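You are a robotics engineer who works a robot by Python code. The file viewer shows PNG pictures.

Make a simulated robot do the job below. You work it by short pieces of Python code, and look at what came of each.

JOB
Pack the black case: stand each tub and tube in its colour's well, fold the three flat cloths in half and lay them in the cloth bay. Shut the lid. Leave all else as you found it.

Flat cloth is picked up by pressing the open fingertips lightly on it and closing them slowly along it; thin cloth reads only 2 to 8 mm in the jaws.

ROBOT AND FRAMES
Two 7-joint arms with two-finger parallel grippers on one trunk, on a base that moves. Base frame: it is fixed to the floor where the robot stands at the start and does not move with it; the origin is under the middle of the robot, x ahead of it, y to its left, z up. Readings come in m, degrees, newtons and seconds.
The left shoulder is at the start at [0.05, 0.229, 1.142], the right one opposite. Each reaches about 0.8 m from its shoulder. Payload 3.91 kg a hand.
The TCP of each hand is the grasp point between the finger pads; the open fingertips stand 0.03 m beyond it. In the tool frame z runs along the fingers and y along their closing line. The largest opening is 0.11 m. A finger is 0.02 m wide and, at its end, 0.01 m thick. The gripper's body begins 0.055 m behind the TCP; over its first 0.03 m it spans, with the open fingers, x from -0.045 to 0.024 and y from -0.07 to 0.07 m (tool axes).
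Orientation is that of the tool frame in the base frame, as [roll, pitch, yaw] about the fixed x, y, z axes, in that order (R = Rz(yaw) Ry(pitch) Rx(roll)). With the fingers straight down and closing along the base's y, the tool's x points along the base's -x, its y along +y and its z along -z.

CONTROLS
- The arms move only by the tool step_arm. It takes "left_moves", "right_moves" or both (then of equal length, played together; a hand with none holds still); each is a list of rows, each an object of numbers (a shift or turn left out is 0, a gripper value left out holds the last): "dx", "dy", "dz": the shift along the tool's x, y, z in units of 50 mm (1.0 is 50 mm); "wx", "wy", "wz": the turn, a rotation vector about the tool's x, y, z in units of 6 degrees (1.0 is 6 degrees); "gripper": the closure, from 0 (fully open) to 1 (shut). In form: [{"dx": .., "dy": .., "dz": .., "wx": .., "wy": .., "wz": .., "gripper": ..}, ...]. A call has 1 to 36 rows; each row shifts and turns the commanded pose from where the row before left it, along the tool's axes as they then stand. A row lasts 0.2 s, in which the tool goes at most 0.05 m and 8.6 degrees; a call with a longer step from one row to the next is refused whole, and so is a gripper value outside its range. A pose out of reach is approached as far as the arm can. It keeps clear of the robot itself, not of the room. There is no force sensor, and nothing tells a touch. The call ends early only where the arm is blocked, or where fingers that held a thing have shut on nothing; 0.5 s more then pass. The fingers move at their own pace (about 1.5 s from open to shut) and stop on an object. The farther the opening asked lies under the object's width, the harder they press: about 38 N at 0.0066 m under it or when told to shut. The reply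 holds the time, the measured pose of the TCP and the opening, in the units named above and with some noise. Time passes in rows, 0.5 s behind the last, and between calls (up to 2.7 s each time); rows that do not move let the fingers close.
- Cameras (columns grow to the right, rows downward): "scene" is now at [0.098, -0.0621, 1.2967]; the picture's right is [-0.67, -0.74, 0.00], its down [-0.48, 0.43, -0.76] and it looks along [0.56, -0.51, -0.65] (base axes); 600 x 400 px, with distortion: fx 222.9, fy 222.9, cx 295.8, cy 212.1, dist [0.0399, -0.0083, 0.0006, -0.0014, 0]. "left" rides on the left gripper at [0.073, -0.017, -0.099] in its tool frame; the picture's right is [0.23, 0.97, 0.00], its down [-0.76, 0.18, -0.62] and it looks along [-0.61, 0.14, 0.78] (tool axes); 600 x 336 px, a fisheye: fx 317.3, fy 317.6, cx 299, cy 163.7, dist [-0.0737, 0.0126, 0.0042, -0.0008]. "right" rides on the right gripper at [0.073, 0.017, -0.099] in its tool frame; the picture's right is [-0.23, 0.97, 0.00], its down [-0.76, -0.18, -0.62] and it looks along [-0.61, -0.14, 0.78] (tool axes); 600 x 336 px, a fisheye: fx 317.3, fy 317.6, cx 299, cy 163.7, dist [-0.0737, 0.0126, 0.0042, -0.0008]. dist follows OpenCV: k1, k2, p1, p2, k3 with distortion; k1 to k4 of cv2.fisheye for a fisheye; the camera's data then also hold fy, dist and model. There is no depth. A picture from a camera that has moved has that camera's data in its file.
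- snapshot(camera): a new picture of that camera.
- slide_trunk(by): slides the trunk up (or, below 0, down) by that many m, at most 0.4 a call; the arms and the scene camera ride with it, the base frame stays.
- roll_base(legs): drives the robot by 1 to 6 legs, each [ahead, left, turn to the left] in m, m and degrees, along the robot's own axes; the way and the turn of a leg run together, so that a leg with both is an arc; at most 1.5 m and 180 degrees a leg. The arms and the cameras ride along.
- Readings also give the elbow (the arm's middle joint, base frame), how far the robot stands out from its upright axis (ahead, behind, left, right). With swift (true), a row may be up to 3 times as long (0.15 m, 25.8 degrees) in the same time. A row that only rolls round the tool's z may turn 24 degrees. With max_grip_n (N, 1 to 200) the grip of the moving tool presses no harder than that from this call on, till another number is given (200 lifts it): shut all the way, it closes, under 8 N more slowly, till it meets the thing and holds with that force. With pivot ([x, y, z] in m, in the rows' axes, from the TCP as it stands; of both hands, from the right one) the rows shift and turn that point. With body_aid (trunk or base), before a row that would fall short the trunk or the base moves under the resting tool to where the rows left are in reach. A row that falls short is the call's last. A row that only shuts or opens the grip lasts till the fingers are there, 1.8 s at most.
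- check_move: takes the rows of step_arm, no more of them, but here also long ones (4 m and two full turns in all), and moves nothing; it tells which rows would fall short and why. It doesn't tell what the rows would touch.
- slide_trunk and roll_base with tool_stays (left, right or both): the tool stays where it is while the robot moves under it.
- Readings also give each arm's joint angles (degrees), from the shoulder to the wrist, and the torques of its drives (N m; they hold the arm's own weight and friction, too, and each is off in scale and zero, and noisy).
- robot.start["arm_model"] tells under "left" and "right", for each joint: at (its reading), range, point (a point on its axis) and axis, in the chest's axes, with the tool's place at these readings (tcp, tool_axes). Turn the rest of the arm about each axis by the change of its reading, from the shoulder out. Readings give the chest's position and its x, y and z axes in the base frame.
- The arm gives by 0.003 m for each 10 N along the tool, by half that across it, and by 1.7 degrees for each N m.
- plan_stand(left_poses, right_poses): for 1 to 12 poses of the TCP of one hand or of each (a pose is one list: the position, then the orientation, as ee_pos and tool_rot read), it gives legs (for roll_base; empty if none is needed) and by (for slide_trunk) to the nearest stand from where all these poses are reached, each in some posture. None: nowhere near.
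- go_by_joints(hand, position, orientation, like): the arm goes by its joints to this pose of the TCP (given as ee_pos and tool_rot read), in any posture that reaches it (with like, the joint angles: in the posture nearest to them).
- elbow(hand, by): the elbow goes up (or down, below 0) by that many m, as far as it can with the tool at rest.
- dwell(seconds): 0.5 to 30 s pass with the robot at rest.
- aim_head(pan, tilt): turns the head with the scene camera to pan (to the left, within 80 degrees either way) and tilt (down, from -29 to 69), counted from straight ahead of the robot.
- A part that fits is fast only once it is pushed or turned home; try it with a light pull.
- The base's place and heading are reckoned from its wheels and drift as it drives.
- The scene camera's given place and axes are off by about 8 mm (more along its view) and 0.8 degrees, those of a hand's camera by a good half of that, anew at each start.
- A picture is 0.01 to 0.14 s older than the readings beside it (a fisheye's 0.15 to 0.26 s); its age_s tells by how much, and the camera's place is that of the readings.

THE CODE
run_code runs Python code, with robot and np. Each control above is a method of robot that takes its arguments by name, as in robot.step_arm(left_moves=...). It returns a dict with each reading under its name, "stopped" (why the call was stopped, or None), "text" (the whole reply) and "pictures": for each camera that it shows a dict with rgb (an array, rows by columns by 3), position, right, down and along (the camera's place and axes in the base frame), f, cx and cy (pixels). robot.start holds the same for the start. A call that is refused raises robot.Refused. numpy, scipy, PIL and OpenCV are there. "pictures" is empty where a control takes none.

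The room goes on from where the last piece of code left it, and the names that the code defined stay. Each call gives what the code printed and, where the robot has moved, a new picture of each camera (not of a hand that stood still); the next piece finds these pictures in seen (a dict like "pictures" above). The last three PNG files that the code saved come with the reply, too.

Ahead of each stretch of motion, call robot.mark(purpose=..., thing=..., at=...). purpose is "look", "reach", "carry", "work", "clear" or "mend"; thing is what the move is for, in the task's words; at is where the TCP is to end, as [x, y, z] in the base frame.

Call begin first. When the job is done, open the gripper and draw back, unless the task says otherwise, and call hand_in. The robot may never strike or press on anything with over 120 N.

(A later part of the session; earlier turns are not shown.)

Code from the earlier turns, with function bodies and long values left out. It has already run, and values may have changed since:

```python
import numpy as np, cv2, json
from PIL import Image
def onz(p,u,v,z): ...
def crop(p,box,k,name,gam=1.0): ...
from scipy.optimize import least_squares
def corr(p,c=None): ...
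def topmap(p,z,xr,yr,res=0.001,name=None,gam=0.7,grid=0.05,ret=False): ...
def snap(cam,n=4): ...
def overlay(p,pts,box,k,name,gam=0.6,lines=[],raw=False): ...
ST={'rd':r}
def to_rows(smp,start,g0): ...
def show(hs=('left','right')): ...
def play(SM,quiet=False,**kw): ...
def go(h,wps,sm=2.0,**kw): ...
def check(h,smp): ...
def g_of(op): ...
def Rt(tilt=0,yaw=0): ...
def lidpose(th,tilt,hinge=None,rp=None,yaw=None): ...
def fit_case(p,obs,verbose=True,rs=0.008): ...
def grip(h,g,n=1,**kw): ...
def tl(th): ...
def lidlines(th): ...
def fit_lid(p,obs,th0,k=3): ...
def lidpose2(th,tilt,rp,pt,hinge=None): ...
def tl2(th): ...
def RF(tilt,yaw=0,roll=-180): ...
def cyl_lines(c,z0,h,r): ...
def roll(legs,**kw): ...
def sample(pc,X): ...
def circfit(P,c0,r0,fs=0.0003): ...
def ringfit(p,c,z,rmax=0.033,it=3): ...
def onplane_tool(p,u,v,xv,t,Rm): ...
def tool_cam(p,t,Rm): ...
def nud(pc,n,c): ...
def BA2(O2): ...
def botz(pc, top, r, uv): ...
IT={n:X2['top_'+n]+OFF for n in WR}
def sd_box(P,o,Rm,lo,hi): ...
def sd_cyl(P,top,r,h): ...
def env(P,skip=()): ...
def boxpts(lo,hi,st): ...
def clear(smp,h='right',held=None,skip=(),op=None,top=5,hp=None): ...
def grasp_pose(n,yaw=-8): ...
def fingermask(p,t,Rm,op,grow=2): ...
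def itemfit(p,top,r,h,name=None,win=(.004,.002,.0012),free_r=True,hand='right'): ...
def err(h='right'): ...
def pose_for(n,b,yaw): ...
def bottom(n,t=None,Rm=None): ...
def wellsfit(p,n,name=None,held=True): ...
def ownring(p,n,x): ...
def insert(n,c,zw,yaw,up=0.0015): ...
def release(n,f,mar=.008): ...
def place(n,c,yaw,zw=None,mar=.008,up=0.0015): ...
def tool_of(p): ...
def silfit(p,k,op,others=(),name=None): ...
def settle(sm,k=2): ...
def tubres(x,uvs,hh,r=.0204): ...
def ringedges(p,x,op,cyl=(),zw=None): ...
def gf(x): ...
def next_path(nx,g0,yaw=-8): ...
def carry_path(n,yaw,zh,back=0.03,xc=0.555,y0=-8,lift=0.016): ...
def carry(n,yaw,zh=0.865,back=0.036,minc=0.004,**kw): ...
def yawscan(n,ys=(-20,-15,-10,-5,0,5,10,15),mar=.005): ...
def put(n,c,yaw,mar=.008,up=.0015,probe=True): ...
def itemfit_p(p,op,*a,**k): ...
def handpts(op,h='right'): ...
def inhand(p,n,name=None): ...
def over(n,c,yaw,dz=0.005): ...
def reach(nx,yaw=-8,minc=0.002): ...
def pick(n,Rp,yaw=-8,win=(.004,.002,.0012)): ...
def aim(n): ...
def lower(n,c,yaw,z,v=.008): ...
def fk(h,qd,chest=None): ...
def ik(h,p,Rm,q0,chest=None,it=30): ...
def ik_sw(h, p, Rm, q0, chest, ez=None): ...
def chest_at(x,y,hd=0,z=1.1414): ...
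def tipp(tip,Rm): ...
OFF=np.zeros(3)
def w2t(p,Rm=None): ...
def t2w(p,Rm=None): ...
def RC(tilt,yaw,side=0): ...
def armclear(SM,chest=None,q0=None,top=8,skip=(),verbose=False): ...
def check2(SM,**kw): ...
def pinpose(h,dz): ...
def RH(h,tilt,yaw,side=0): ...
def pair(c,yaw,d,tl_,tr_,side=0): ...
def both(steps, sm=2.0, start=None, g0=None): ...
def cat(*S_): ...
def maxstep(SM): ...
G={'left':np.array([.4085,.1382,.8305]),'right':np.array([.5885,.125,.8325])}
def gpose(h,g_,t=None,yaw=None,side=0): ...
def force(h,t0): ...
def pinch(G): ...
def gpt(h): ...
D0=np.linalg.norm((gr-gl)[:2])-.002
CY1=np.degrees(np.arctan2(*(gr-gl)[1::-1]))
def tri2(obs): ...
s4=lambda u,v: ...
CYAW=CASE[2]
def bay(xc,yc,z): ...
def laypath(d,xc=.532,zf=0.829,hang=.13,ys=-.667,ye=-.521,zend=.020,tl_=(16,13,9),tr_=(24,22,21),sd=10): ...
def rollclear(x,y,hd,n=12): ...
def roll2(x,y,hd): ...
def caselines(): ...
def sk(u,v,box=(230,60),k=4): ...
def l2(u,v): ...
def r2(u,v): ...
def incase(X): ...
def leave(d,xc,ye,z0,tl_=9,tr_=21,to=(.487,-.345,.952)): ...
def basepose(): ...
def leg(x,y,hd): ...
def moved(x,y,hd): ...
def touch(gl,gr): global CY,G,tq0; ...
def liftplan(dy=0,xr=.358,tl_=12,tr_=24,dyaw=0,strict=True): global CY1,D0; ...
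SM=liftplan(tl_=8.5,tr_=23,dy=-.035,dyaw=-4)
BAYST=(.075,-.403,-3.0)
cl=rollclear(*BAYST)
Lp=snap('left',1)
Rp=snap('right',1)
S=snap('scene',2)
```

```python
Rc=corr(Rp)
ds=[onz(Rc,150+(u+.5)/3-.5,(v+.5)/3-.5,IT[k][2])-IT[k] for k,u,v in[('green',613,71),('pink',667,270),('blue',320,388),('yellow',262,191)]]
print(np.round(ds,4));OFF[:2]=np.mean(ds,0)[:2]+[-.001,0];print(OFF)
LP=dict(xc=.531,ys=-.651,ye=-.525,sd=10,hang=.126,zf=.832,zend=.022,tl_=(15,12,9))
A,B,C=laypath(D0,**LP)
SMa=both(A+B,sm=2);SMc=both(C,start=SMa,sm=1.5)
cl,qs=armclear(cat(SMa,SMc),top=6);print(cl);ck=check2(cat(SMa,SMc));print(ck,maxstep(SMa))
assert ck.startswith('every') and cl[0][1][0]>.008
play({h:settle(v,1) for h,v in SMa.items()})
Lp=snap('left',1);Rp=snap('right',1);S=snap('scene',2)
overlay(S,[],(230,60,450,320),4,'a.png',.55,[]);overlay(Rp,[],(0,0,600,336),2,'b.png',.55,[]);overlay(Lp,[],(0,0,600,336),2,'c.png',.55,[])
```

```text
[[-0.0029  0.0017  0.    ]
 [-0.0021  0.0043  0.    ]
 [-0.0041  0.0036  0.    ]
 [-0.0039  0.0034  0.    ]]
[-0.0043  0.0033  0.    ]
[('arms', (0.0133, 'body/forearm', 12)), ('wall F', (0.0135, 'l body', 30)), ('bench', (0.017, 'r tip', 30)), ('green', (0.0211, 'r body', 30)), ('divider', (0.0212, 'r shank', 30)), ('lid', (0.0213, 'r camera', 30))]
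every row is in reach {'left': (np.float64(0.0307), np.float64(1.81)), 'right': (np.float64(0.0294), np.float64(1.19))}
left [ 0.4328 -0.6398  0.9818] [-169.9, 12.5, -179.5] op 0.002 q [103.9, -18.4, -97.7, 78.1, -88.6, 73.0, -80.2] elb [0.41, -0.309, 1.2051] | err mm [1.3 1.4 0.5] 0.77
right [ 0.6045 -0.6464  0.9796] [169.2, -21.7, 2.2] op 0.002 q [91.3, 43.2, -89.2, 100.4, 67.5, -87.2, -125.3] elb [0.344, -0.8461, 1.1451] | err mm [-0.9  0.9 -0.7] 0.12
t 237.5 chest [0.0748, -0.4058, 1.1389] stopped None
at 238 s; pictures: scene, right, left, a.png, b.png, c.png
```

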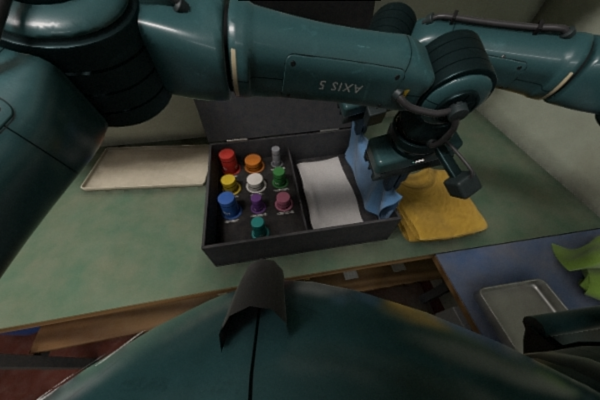

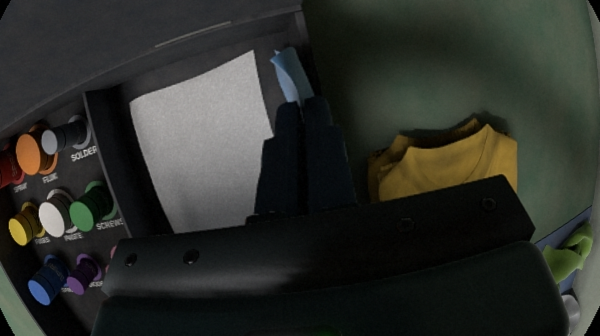

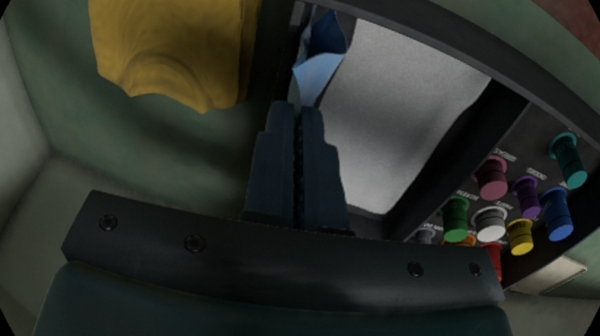

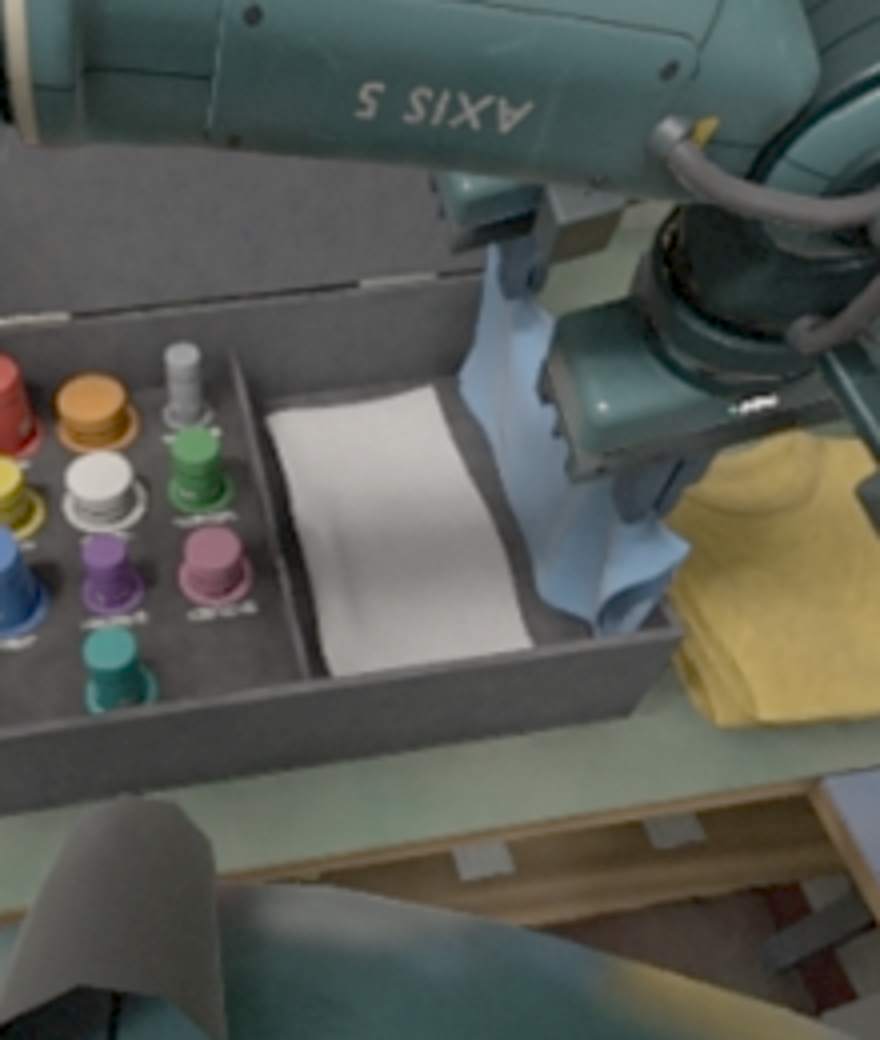

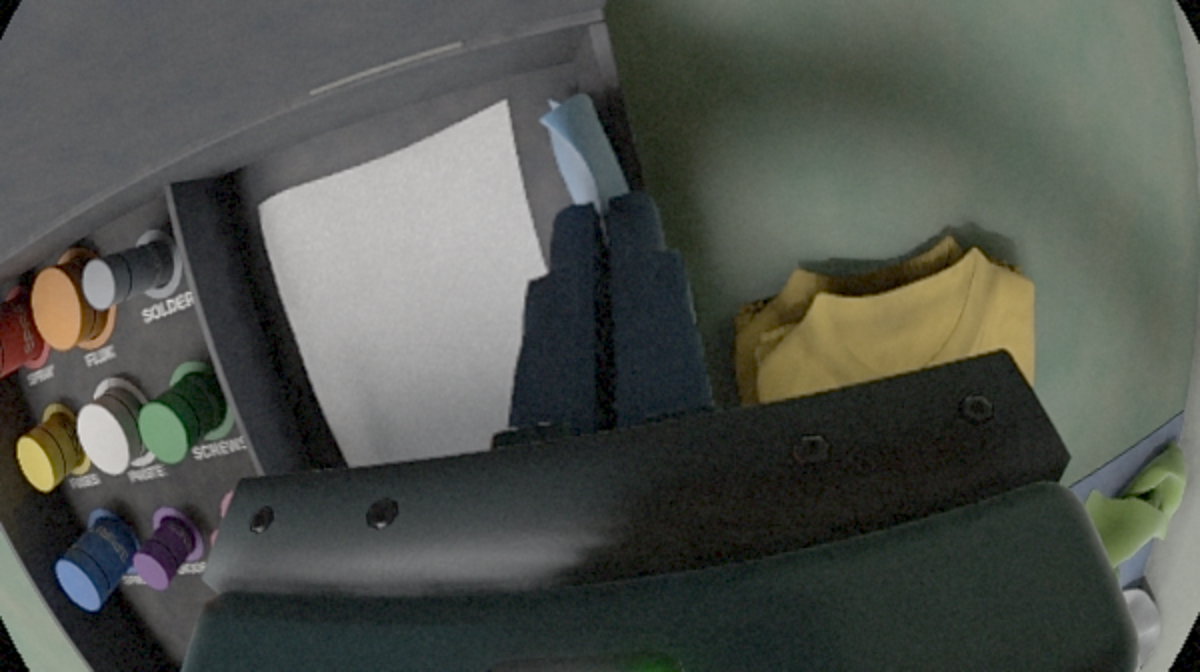

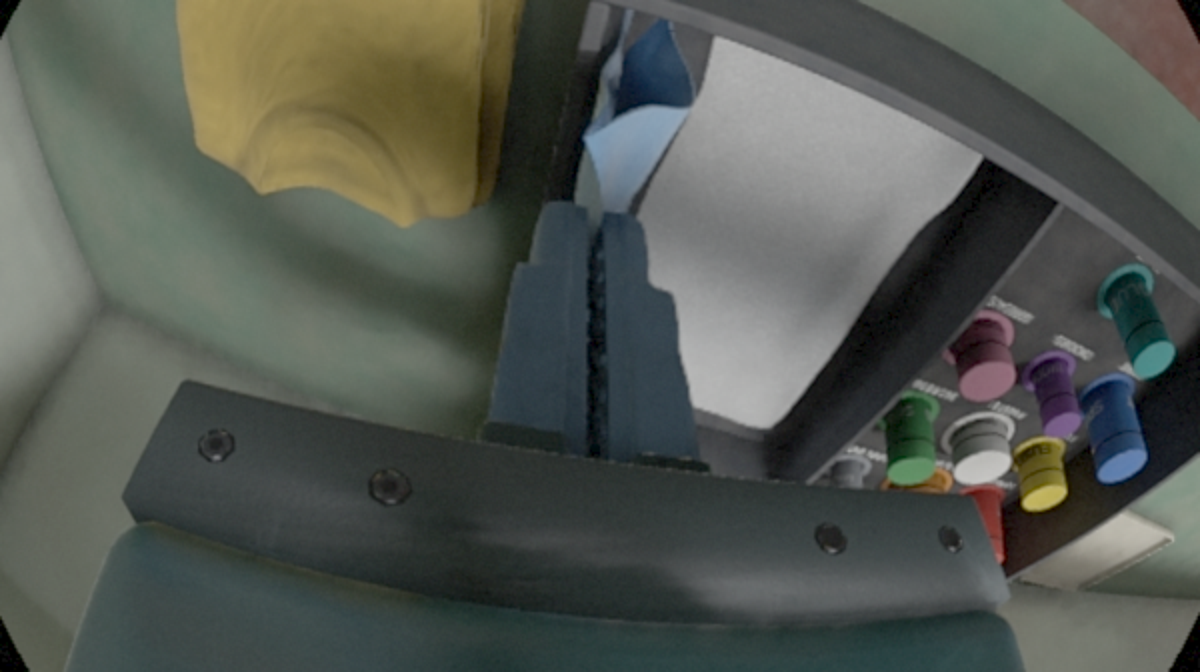

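```python
Sc,Lc,Rc=corr(S),corr(Lp),corr(Rp)
X,e=tri2([sk(460,380),r2(551,102)]);print(X,e,incase(X))
d=D0-.001;xc=.531
C=[(pair(bay(xc,-.642,.950),CYAW,d,12,22,10),1.5),(pair(bay(xc,-.615,.936),CYAW,d,11,22,9),1.8),(pair(bay(xc,-.578,.906),CYAW,d,10,21,8),2.4),(pair(bay(xc,-.546,.874),CYAW,d,9,21,5),2.6),(pair(bay(xc,-.523,.854),CYAW,d,9,21,3),2.5)]
SMc=both(C,sm=1.5);cl,qs=armclear(SMc,top=4);print(cl,check2(SMc));assert .833<X[2]<.846
play({h:settle(v,1) for h,v in SMc.items()})
Lp=snap('left',2);Rp=snap('right',2)
overlay(Rp,[],(0,0,600,336),2,'b.png',.55,[]);overlay(Lp,[],(0,0,600,336),2,'c.png',.55,[])
```

```text
[ 0.6608 -0.6506  0.8382] [array([-0.2, -0. ]), array([0.7, 0.1])] [ 0.2756 -0.362   0.0146]
[('wall F', (0.0138, 'l body', 12)), ('bench', (0.017, 'r tip', 12)), ('arms', (0.0172, 'body/forearm', 0)), ('divider', (0.0192, 'r shank', 12))] every row is in reach
left [ 0.4392 -0.5139  0.8738] [-177.1, 9.3, 178.7] op 0.002 q [97.6, -2.5, -111.1, 97.9, -95.6, 66.8, -76.7] elb [0.4409, -0.226, 1.1727] | err mm [2.  1.7 0.1] 0.38
right [ 0.6087 -0.5205  0.8719] [176.6, -21.0, -0.8] op 0.002 q [80.1, 25.7, -93.0, 91.4, 59.9, -77.7, -111.2] elb [0.3919, -0.7671, 1.0891] | err mm [-0.8  1.  -0.7] 0.2
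t 240.6 chest [0.0748, -0.4058, 1.1391] stopped None
at 241 s; pictures: scene, right, left, b.png, c.png
```

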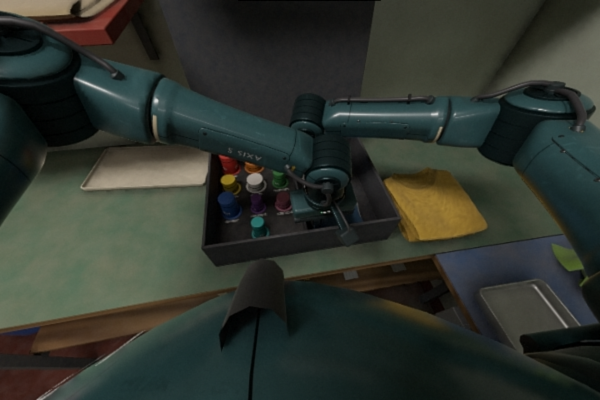

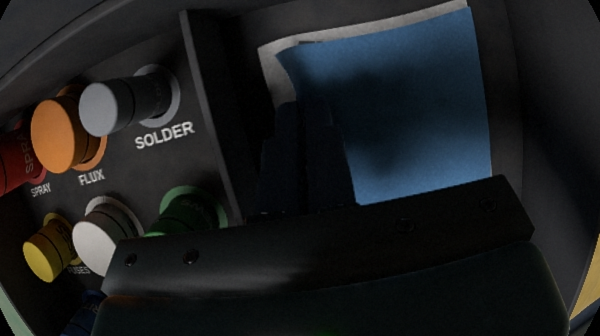

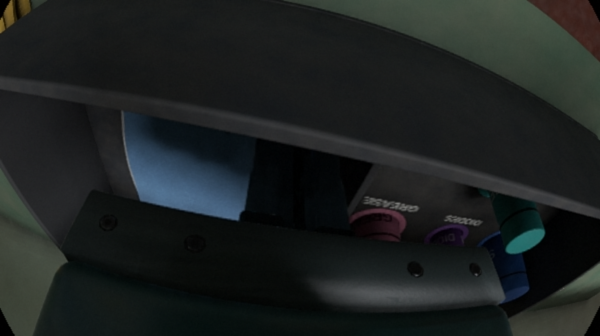

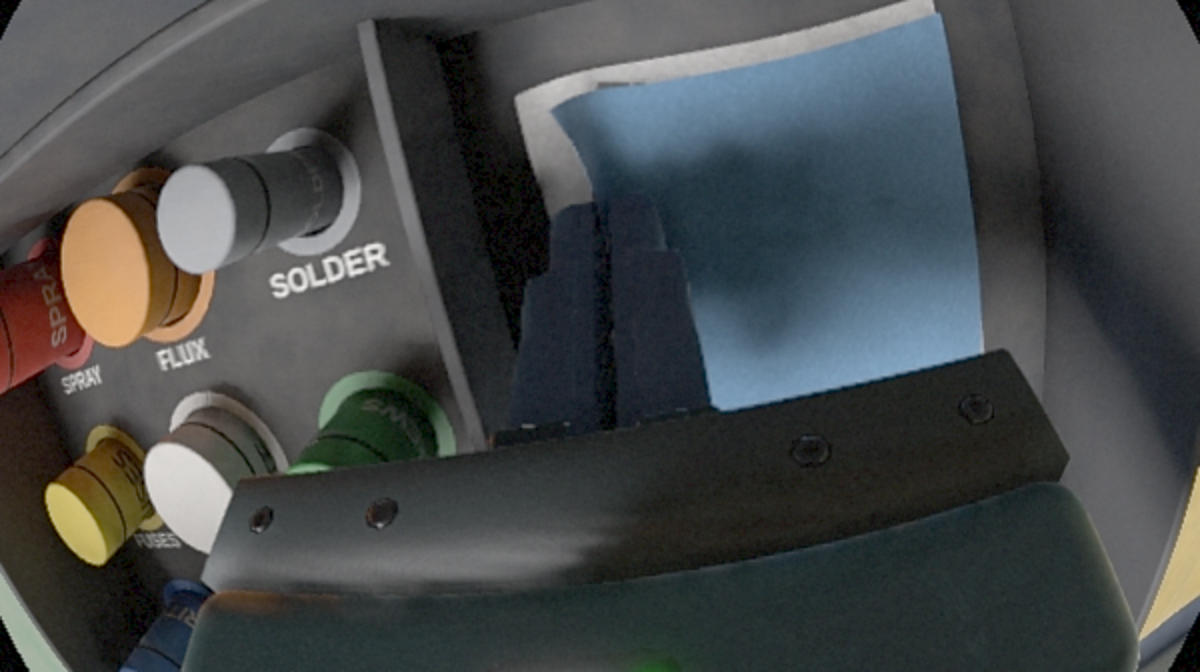

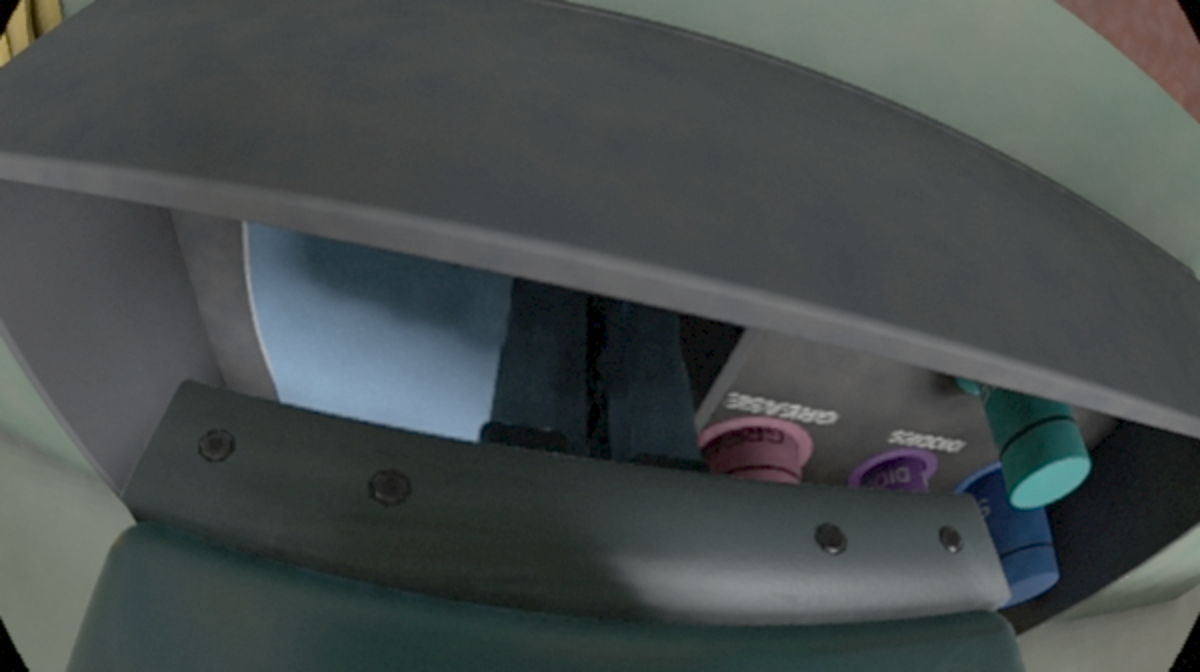

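```python
SMo=leave(d,.531,-.523,.854,to=(.495,-.345,.952));cl,qs=armclear(SMo,top=4);print(cl,check2(SMo),maxstep(SMo));assert cl[0][1][0]>.004
robot.mark(purpose="clear",thing="the blue cloth",at=SMo['right'][-1][0].tolist())
grip(['left','right'],g_of(.022),quiet=True);print(ST['rd']['left_opening'],ST['rd']['right_opening'])
play(SMo)
Lp=snap('left',2);Rp=snap('right',2);S=snap('scene',4)
overlay(S,[],(230,100,450,280),5,'a.png',.55,[]);overlay(Rp,[],(400,0,600,240),4,'b.png',.55,[])
crop(Lp,(400,0,600,160),5,'c.png',.55)
```

```text
[('divider', (0.0084, 'r shank', 0)), ('wall F', (0.0156, 'l body', 0)), ('foam', (0.0179, 'r tip', 0)), ('bench', (0.0186, 'r tip', 0))] every row is in reach {'left': (np.float64(0.0315), np.float64(0.67)), 'right': (np.float64(0.0307), np.float64(0.71))}
0.0221 0.0221
left [ 0.3982 -0.3355  0.9714] [-180.0, 7.3, 177.3] op 0.0448 q [111.4, 32.0, -105.7, 132.0, -86.5, 76.1, -82.0] elb [0.3988, -0.0442, 1.2328] | err mm [-0.2  1.4 -0.5] 0.42
right [ 0.5752 -0.3446  0.9704] [-180.0, -16.6, -3.2] op 0.0448 q [89.1, -1.1, -86.2, 76.8, 72.0, -90.0, -102.3] elb [0.4241, -0.6262, 1.1349] | err mm [ 0.4  1.6 -0.7] 0.45
t 244.5 chest [0.0749, -0.4057, 1.1387] stopped None
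at 244 s; pictures: scene, right, left, a.png, b.png, c.png
```

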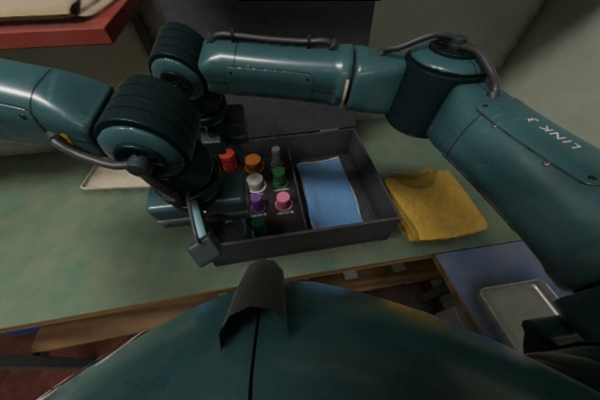

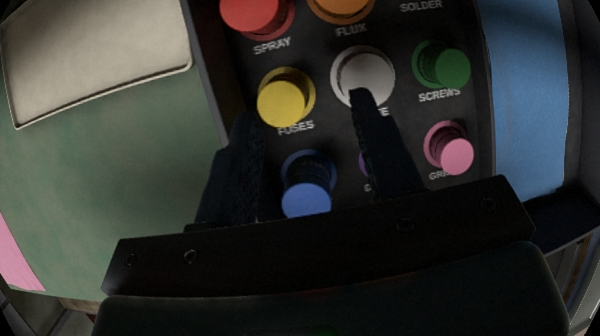

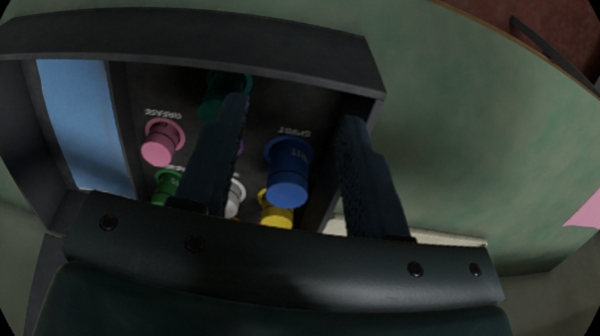

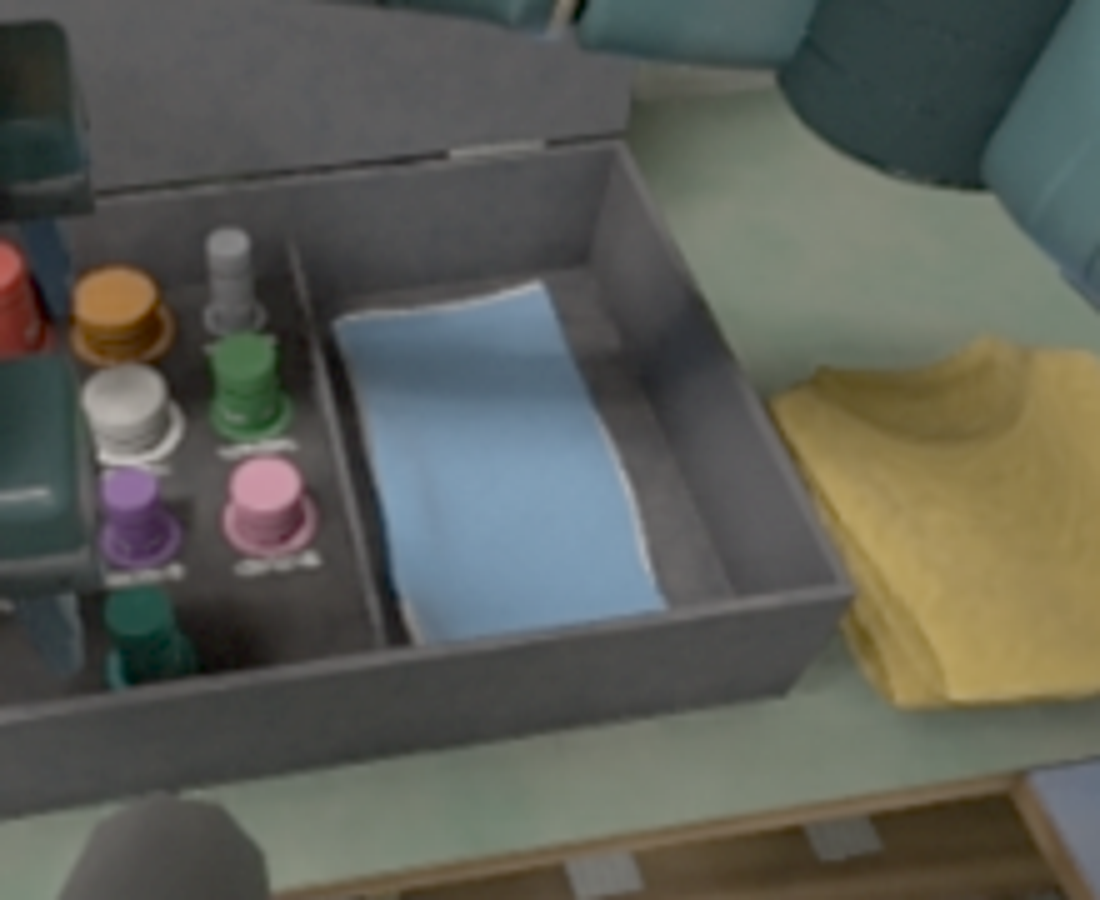

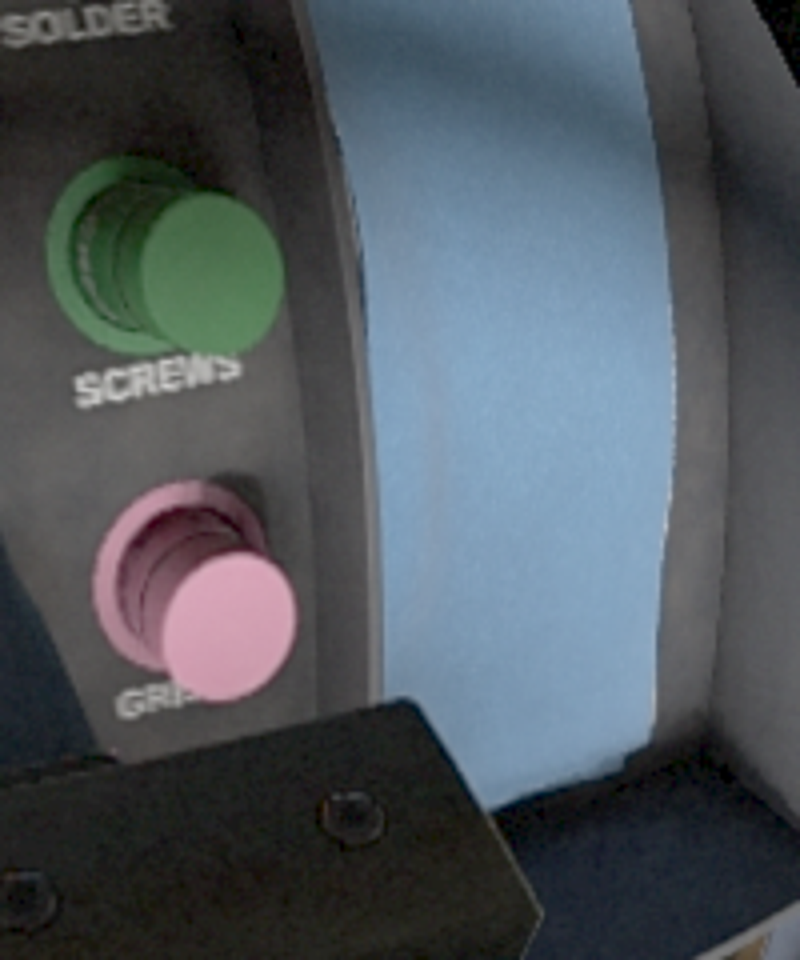

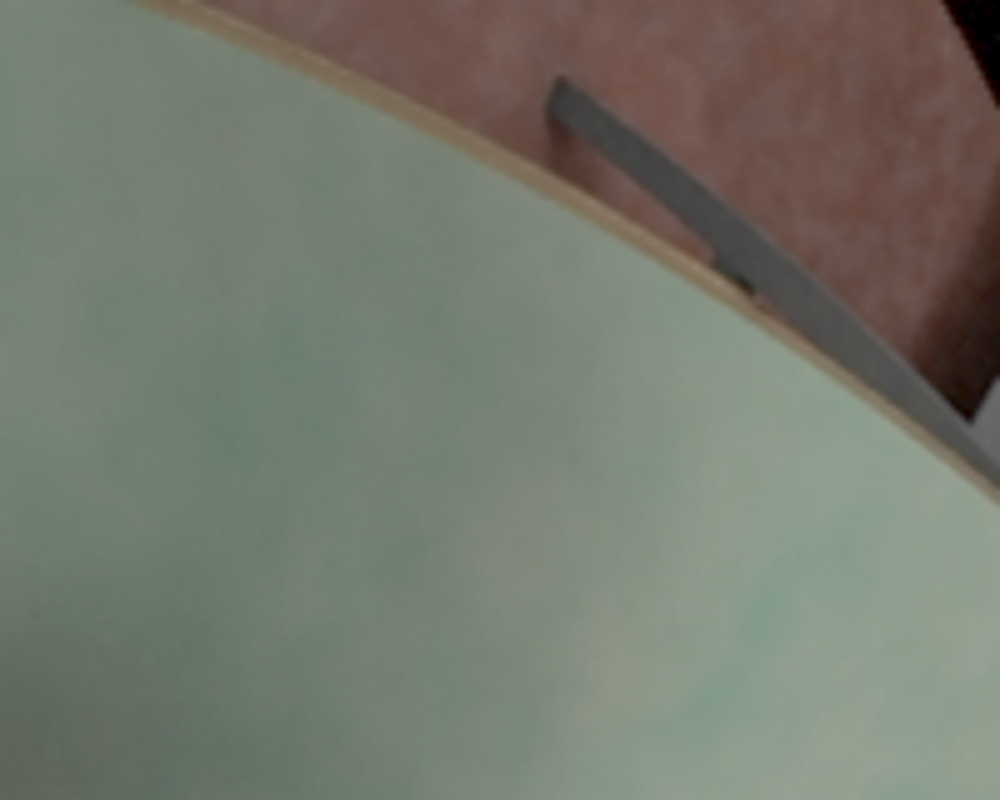

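```python
Lc=corr(Lp)
for u,v in[(560,76),(547,100)]: print(t2w(onz(Lc,400+(u+.5)/5-.5,(v+.5)/5-.5,0)))
tg=(.088,.342,-2.7);cl=rollclear(*tg,n=20);print(cl)
st,ch=moved(*tg);print(st['left'][0][0],st['right'][0][0])
```

```text
[0.3896 0.4912 0.    ]
[0.4149 0.4883 0.    ]
[('red shelf', (0.0134, 'r wrist', 0.16)), ('wall L', (0.0287, 'r tip', 0.05)), ('wall F', (0.03, 'l tip', 0.0)), ('arms', (0.0444, 'wrist/wrist', 0.0))]
[0.4115 0.4109 0.9719] [0.5879 0.4017 0.9711]
at 244 s; pictures: none, as the robot has not moved
```

```python
tg=(.060,.345,-2.7);cl=rollclear(*tg,n=20);print(cl);assert cl[0][1][0]>.015
robot.mark(purpose="reach",thing="the pink cloth",at=[.595,.395,.855])
rd=roll2(*tg);print(basepose())
Lp=snap('left',2);Rp=snap('right',2);S=snap('scene',4)
ims=[topmap(p,0.823,(0.33,0.69),(0.22,0.58),0.00075,None,gam=.8) for p in(S,Lp,Rp)]
Image.fromarray(np.hstack(ims)).save('b.png')
```

```text
[('red shelf', (0.0178, 'r wrist', 0.16)), ('wall L', (0.0287, 'r tip', 0.05)), ('wall F', (0.03, 'l tip', 0.0)), ('arms', (0.0444, 'wrist/wrist', 0.0))]
[-0.0504, 0.7492, 0.02]
took 6.900000000000006 base [0.055, 0.3411, -2.3] stopped None [0.56, 0.3, 0.44, 0.3]
left [0.3795 0.4116 0.9717] [179.9, 7.3, 177.8] op 0.0448 q [111.3, 31.9, -105.7, 131.8, -86.4, 76.1, -82.1] elb [0.378, 0.703, 1.2329] | err mm [-0.2  1.4 -0.4] 0.42
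right [0.5566 0.4034 0.9708] [-179.9, -16.6, -2.8] op 0.0448 q [89.1, -1.0, -86.2, 76.9, 72.0, -89.9, -102.3] elb [0.408, 0.1209, 1.1348] | err mm [ 0.4  1.6 -0.7] 0.45
t 251.4 chest [0.0566, 0.3393, 1.1388] stopped None
[ 0.0566  0.3393 -2.2982]
at 251 s; pictures: scene, right, left, b.png
```

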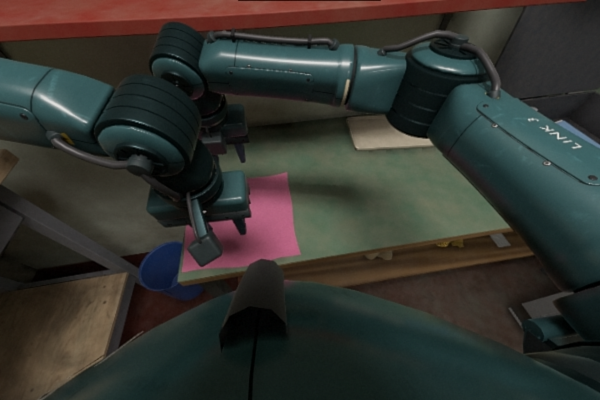

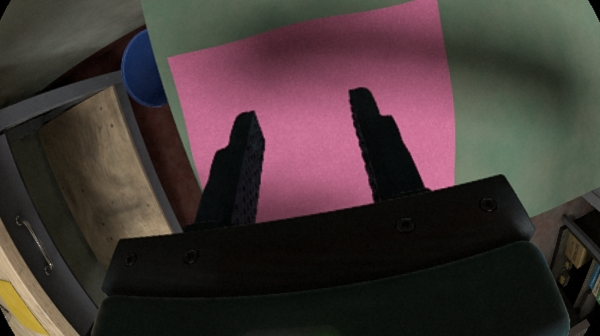

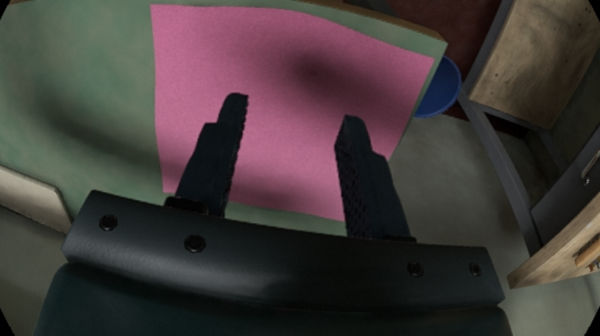

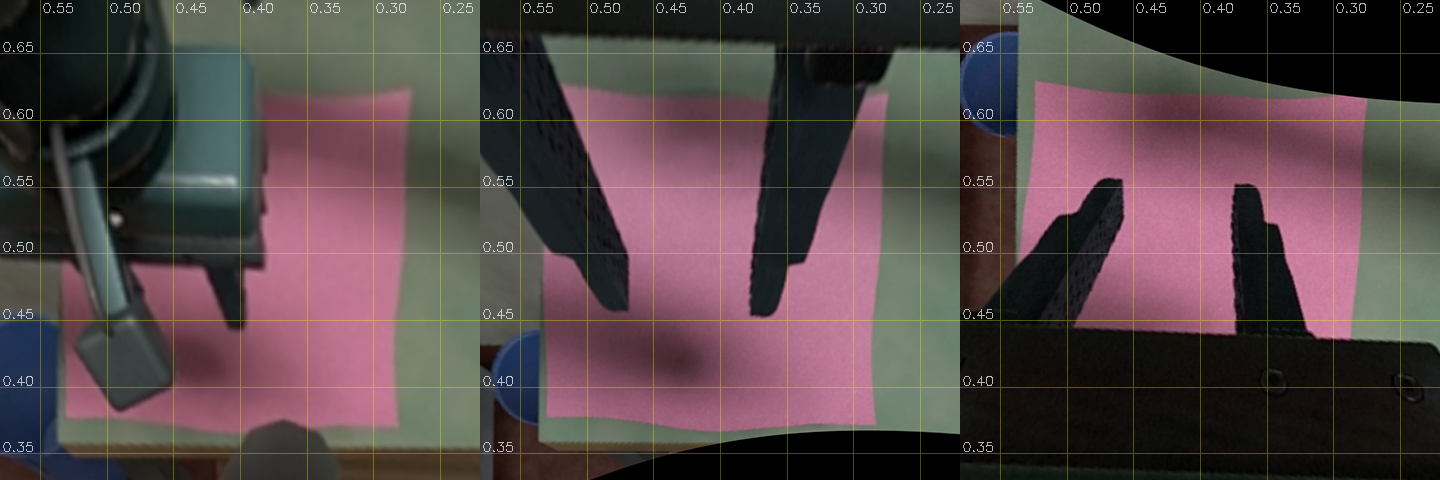

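```python
Pw=np.array([(0.385,0.282),(0.397,0.530),(0.649,0.513),(0.638,0.265)]);Pt=np.array([(0.372,0.284),(0.380,0.530),(0.629,0.524),(0.622,0.273)])
def fitoff(Pw,Pt):
    def f(x): OFF[:]=x;return np.concatenate([w2t([*a,0])[:2]-b for a,b in zip(Pw,Pt)])
    o=least_squares(f,OFF.copy());OFF[:]=o.x;print('OFF',OFF,np.round(o.fun*1000,1))
fitoff(Pw,Pt)
touch((.402,.4082),(.581,.4018))
Lp=snap('left',2);Rp=snap('right',2)
ims=[topmap(p,0.823,(0.33,0.69),(0.22,0.58),0.00075,None,gam=.8) for p in(Lp,Rp)]
Image.fromarray(np.hstack(ims)).save('b.png')
```

```text
OFF [0.0074 0.0061 1.4185] [-0.6  0.  -2.7  2.2  0.6 -2.5  2.7  0.3]
-3.4661682920041117 [('red shelf', (0.0336, 'r camera', 0)), ('arms', (0.0443, 'wrist/forearm', 7)), ('back', (0.1872, 'r camera', 4)), ('wall L', (0.3947, 'r forearm', 7))] every row is in reach
left [0.4009 0.4092 0.8543] [180.0, 4.6, 178.3] op 0.0448 q [97.0, 28.0, -117.0, 122.9, -102.8, 67.3, -82.5] elb [0.402, 0.6848, 1.1639] | err mm [0.3 1.  2.5] 0.69
right [0.5763 0.4039 0.8576] [-179.8, -11.7, -2.3] op 0.0448 q [78.0, -4.4, -90.9, 63.4, 68.3, -80.4, -110.2] elb [0.3999, 0.14, 1.0741] | err mm [-0.5  2.   2.5] 0.42
t 253.2 chest [0.0558, 0.3393, 1.1387] stopped None
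left [3.2 0.1 1.3]
right [ 1.3 -2.2  5.3]
at 253 s; pictures: scene, right, left, b.png
```

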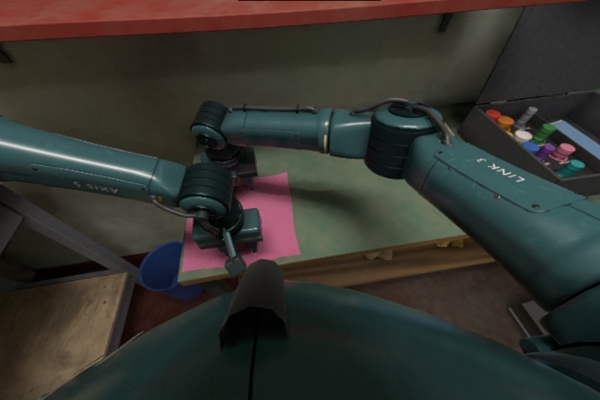

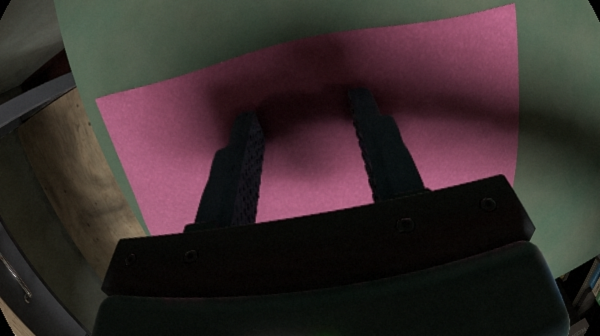

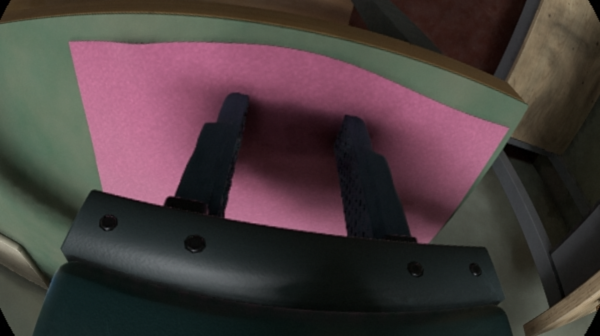

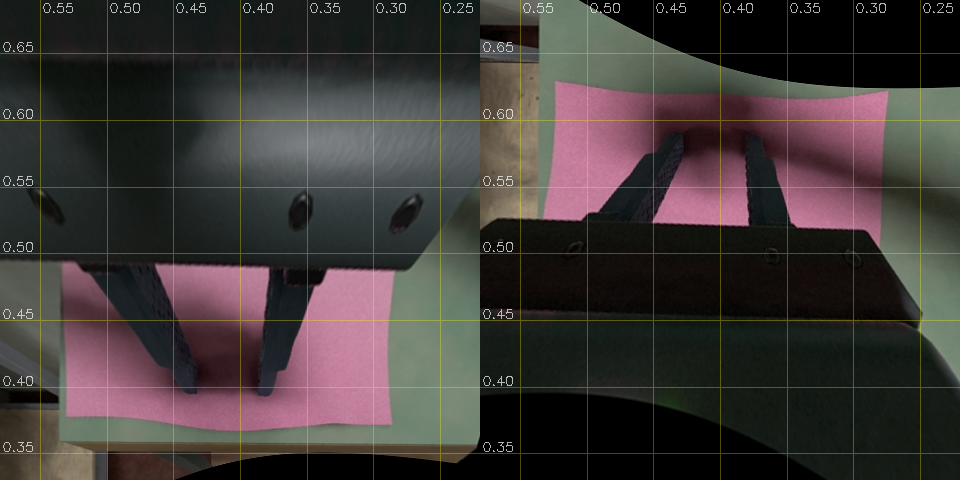

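```python
robot.mark(purpose="work",thing="the pink cloth (pinch its midline)",at=gpose('right',G['right'])[0].tolist())
pinch(G)
Lp=snap('left',2);Rp=snap('right',2)
crop(Lp,(0,0,600,336),2,'a.png',.6);crop(Rp,(0,0,600,336),2,'b.png',.6)
for kw in [dict(tl_=9,tr_=22,dy=-.035,dyaw=-3,xr=.364),dict(tl_=9,tr_=22,dy=-.07,dyaw=-3,xr=.368)]: liftplan(strict=False,**kw)
```

```text
left [0.4013 0.4091 0.8543] [-179.8, 4.4, 178.1] op 0.002 q [97.0, 28.2, -116.9, 122.8, -102.5, 67.1, -83.0] elb [0.4009, 0.6859, 1.1642] | err mm [0.7 0.9 2.5] 0.47
right [0.5763 0.4043 0.8575] [-179.8, -11.8, -2.3] op 0.002 q [78.0, -4.4, -90.8, 63.4, 68.2, -80.4, -110.1] elb [0.4001, 0.1409, 1.074] | err mm [-0.5  2.4  2.4] 0.35
t 261.2 chest [0.0559, 0.3393, 1.1384] stopped None
left [ 3.7 -3.9 -1.8]
right [ 1.8 -0.6  4.4]
-0.035 0.364 9 22 -3 [('arms', (0.0295, 'wrist/wrist', 11)), ('red shelf', (0.0349, 'r camera', 8))] every row is in reach
-0.07 0.368 9 22 -3 [('arms', (0.0295, 'wrist/wrist', 11)), ('red shelf', (0.0322, 'r camera', 9))] every row is in reach
at 261 s; pictures: scene, right, left, a.png, b.png
```

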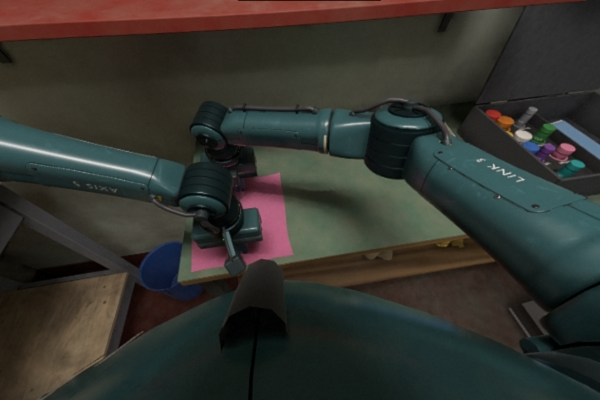

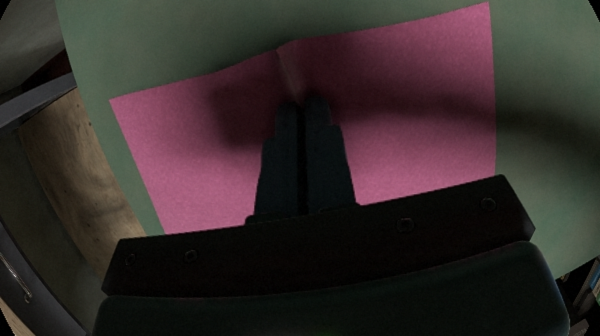

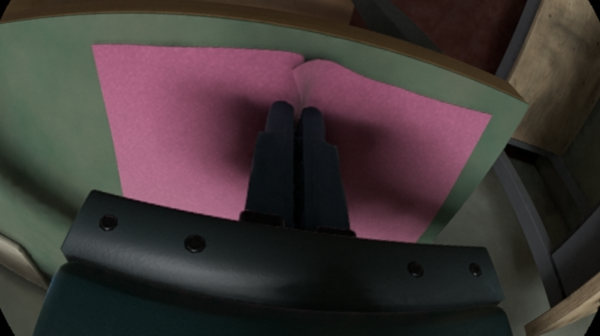

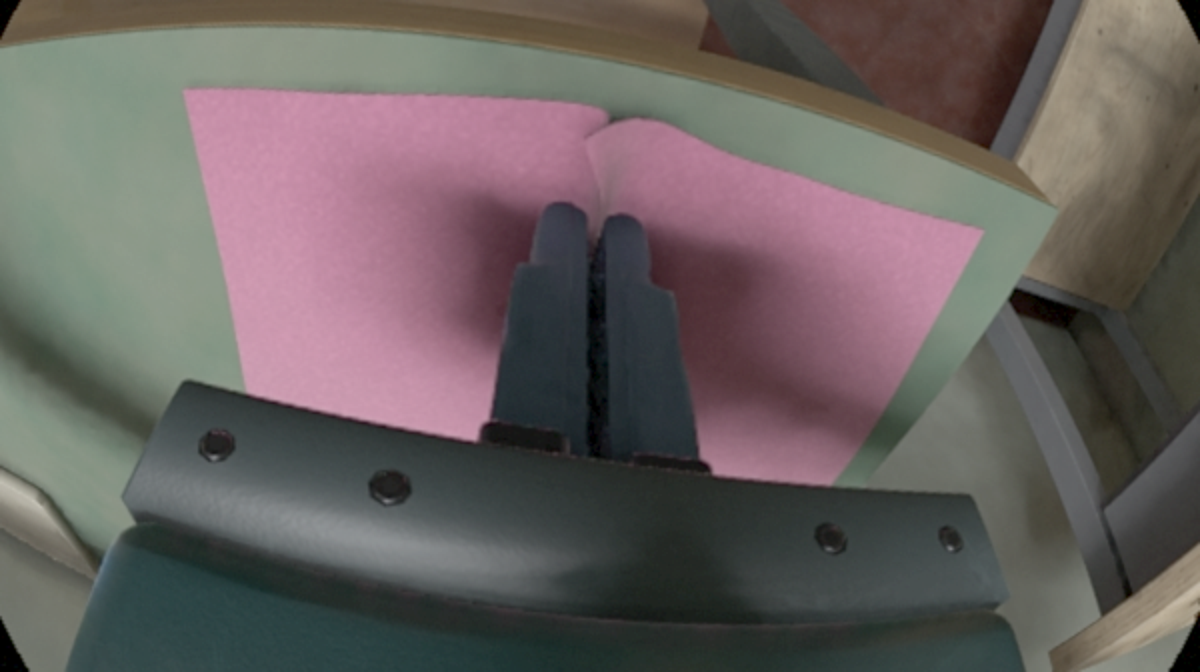

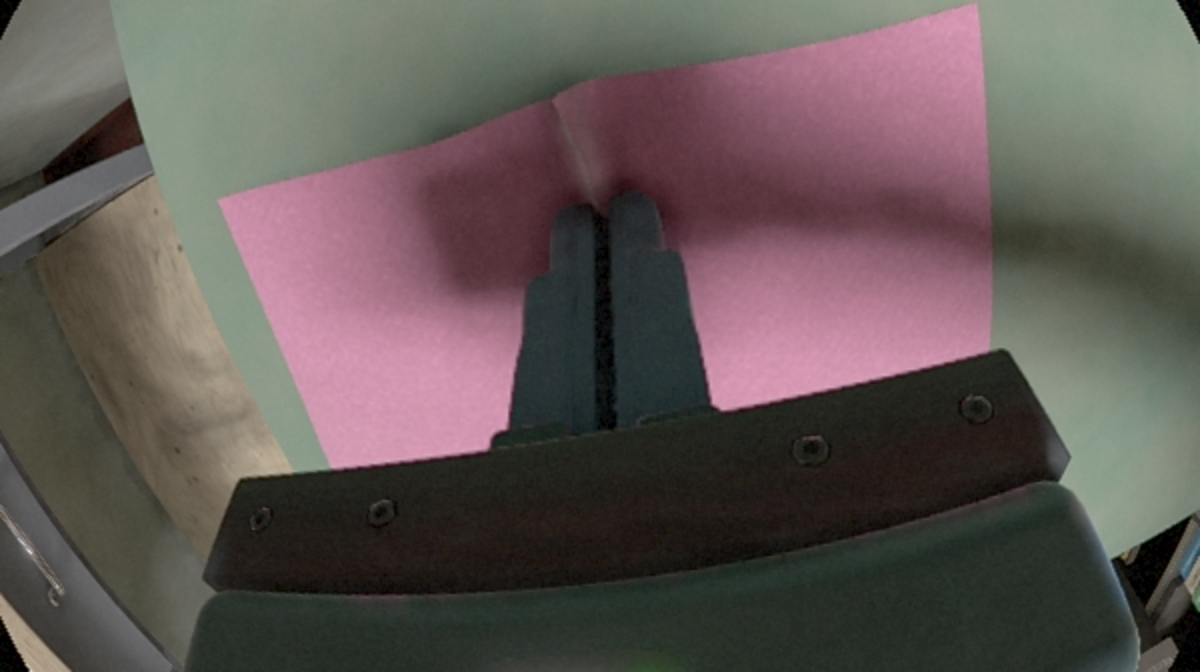

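```python
SM=liftplan(tl_=8.5,tr_=23,dy=-.05,dyaw=-3,xr=.361)
robot.mark(purpose="work",thing="the pink cloth (fold it in half by lifting its midline)",at=SM['right'][-1][0].tolist())
play({h:settle(v,1) for h,v in SM.items()})
Lp=snap('left',1);Rp=snap('right',1);S=snap('scene',2)
crop(Lp,(200,0,400,130),4,'a.png',.6);crop(Rp,(200,0,400,130),4,'b.png',.6)
bw=t2w([*basepose()[:2],0]);print('base in world',bw,basepose()[2]-OFF[2])
tgw=w2t([.072,-.405,0]);tg=(tgw[0],tgw[1],-2.9+OFF[2]);print(tg,rollclear(*tg,n=20))
```

```text
-0.05 0.361 8.5 23 -3 [('arms', (0.0245, 'wrist/wrist', 11)), ('red shelf', (0.0361, 'r camera', 8))] every row is in reach
left [0.3252 0.3628 1.0794] [-180.0, 8.9, 175.2] op 0.002 q [122.2, 22.4, -88.1, 128.9, -66.5, 84.5, -76.7] elb [0.3679, 0.6561, 1.2951] | err mm [-0.3  1.6 -0.4] 0.47
right [0.4976 0.3483 1.0784] [179.8, -22.5, -4.9] op 0.002 q [102.1, 10.5, -81.5, 99.1, 80.8, -99.2, -90.4] elb [0.3969, 0.0601, 1.205] | err mm [ 0.5  2.3 -0. ] 0.54
t 265.0 chest [0.0565, 0.3396, 1.138] stopped None
base in world [0.0716 0.3454 0.    ] -3.716643384642098
(np.float64(0.07550197256344546), np.float64(-0.4105260464261973), np.float64(-1.481523625046794)) [('arms', (0.0269, 'wrist/wrist', 0.0)), ('red shelf', (0.0313, 'r camera', 0.74)), ('wood shelf', (0.0698, 'r camera', 1.0)), ('wall L', (0.136, 'r tip', 0.84))]
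at 266 s; pictures: scene, right, left, a.png, b.png
```

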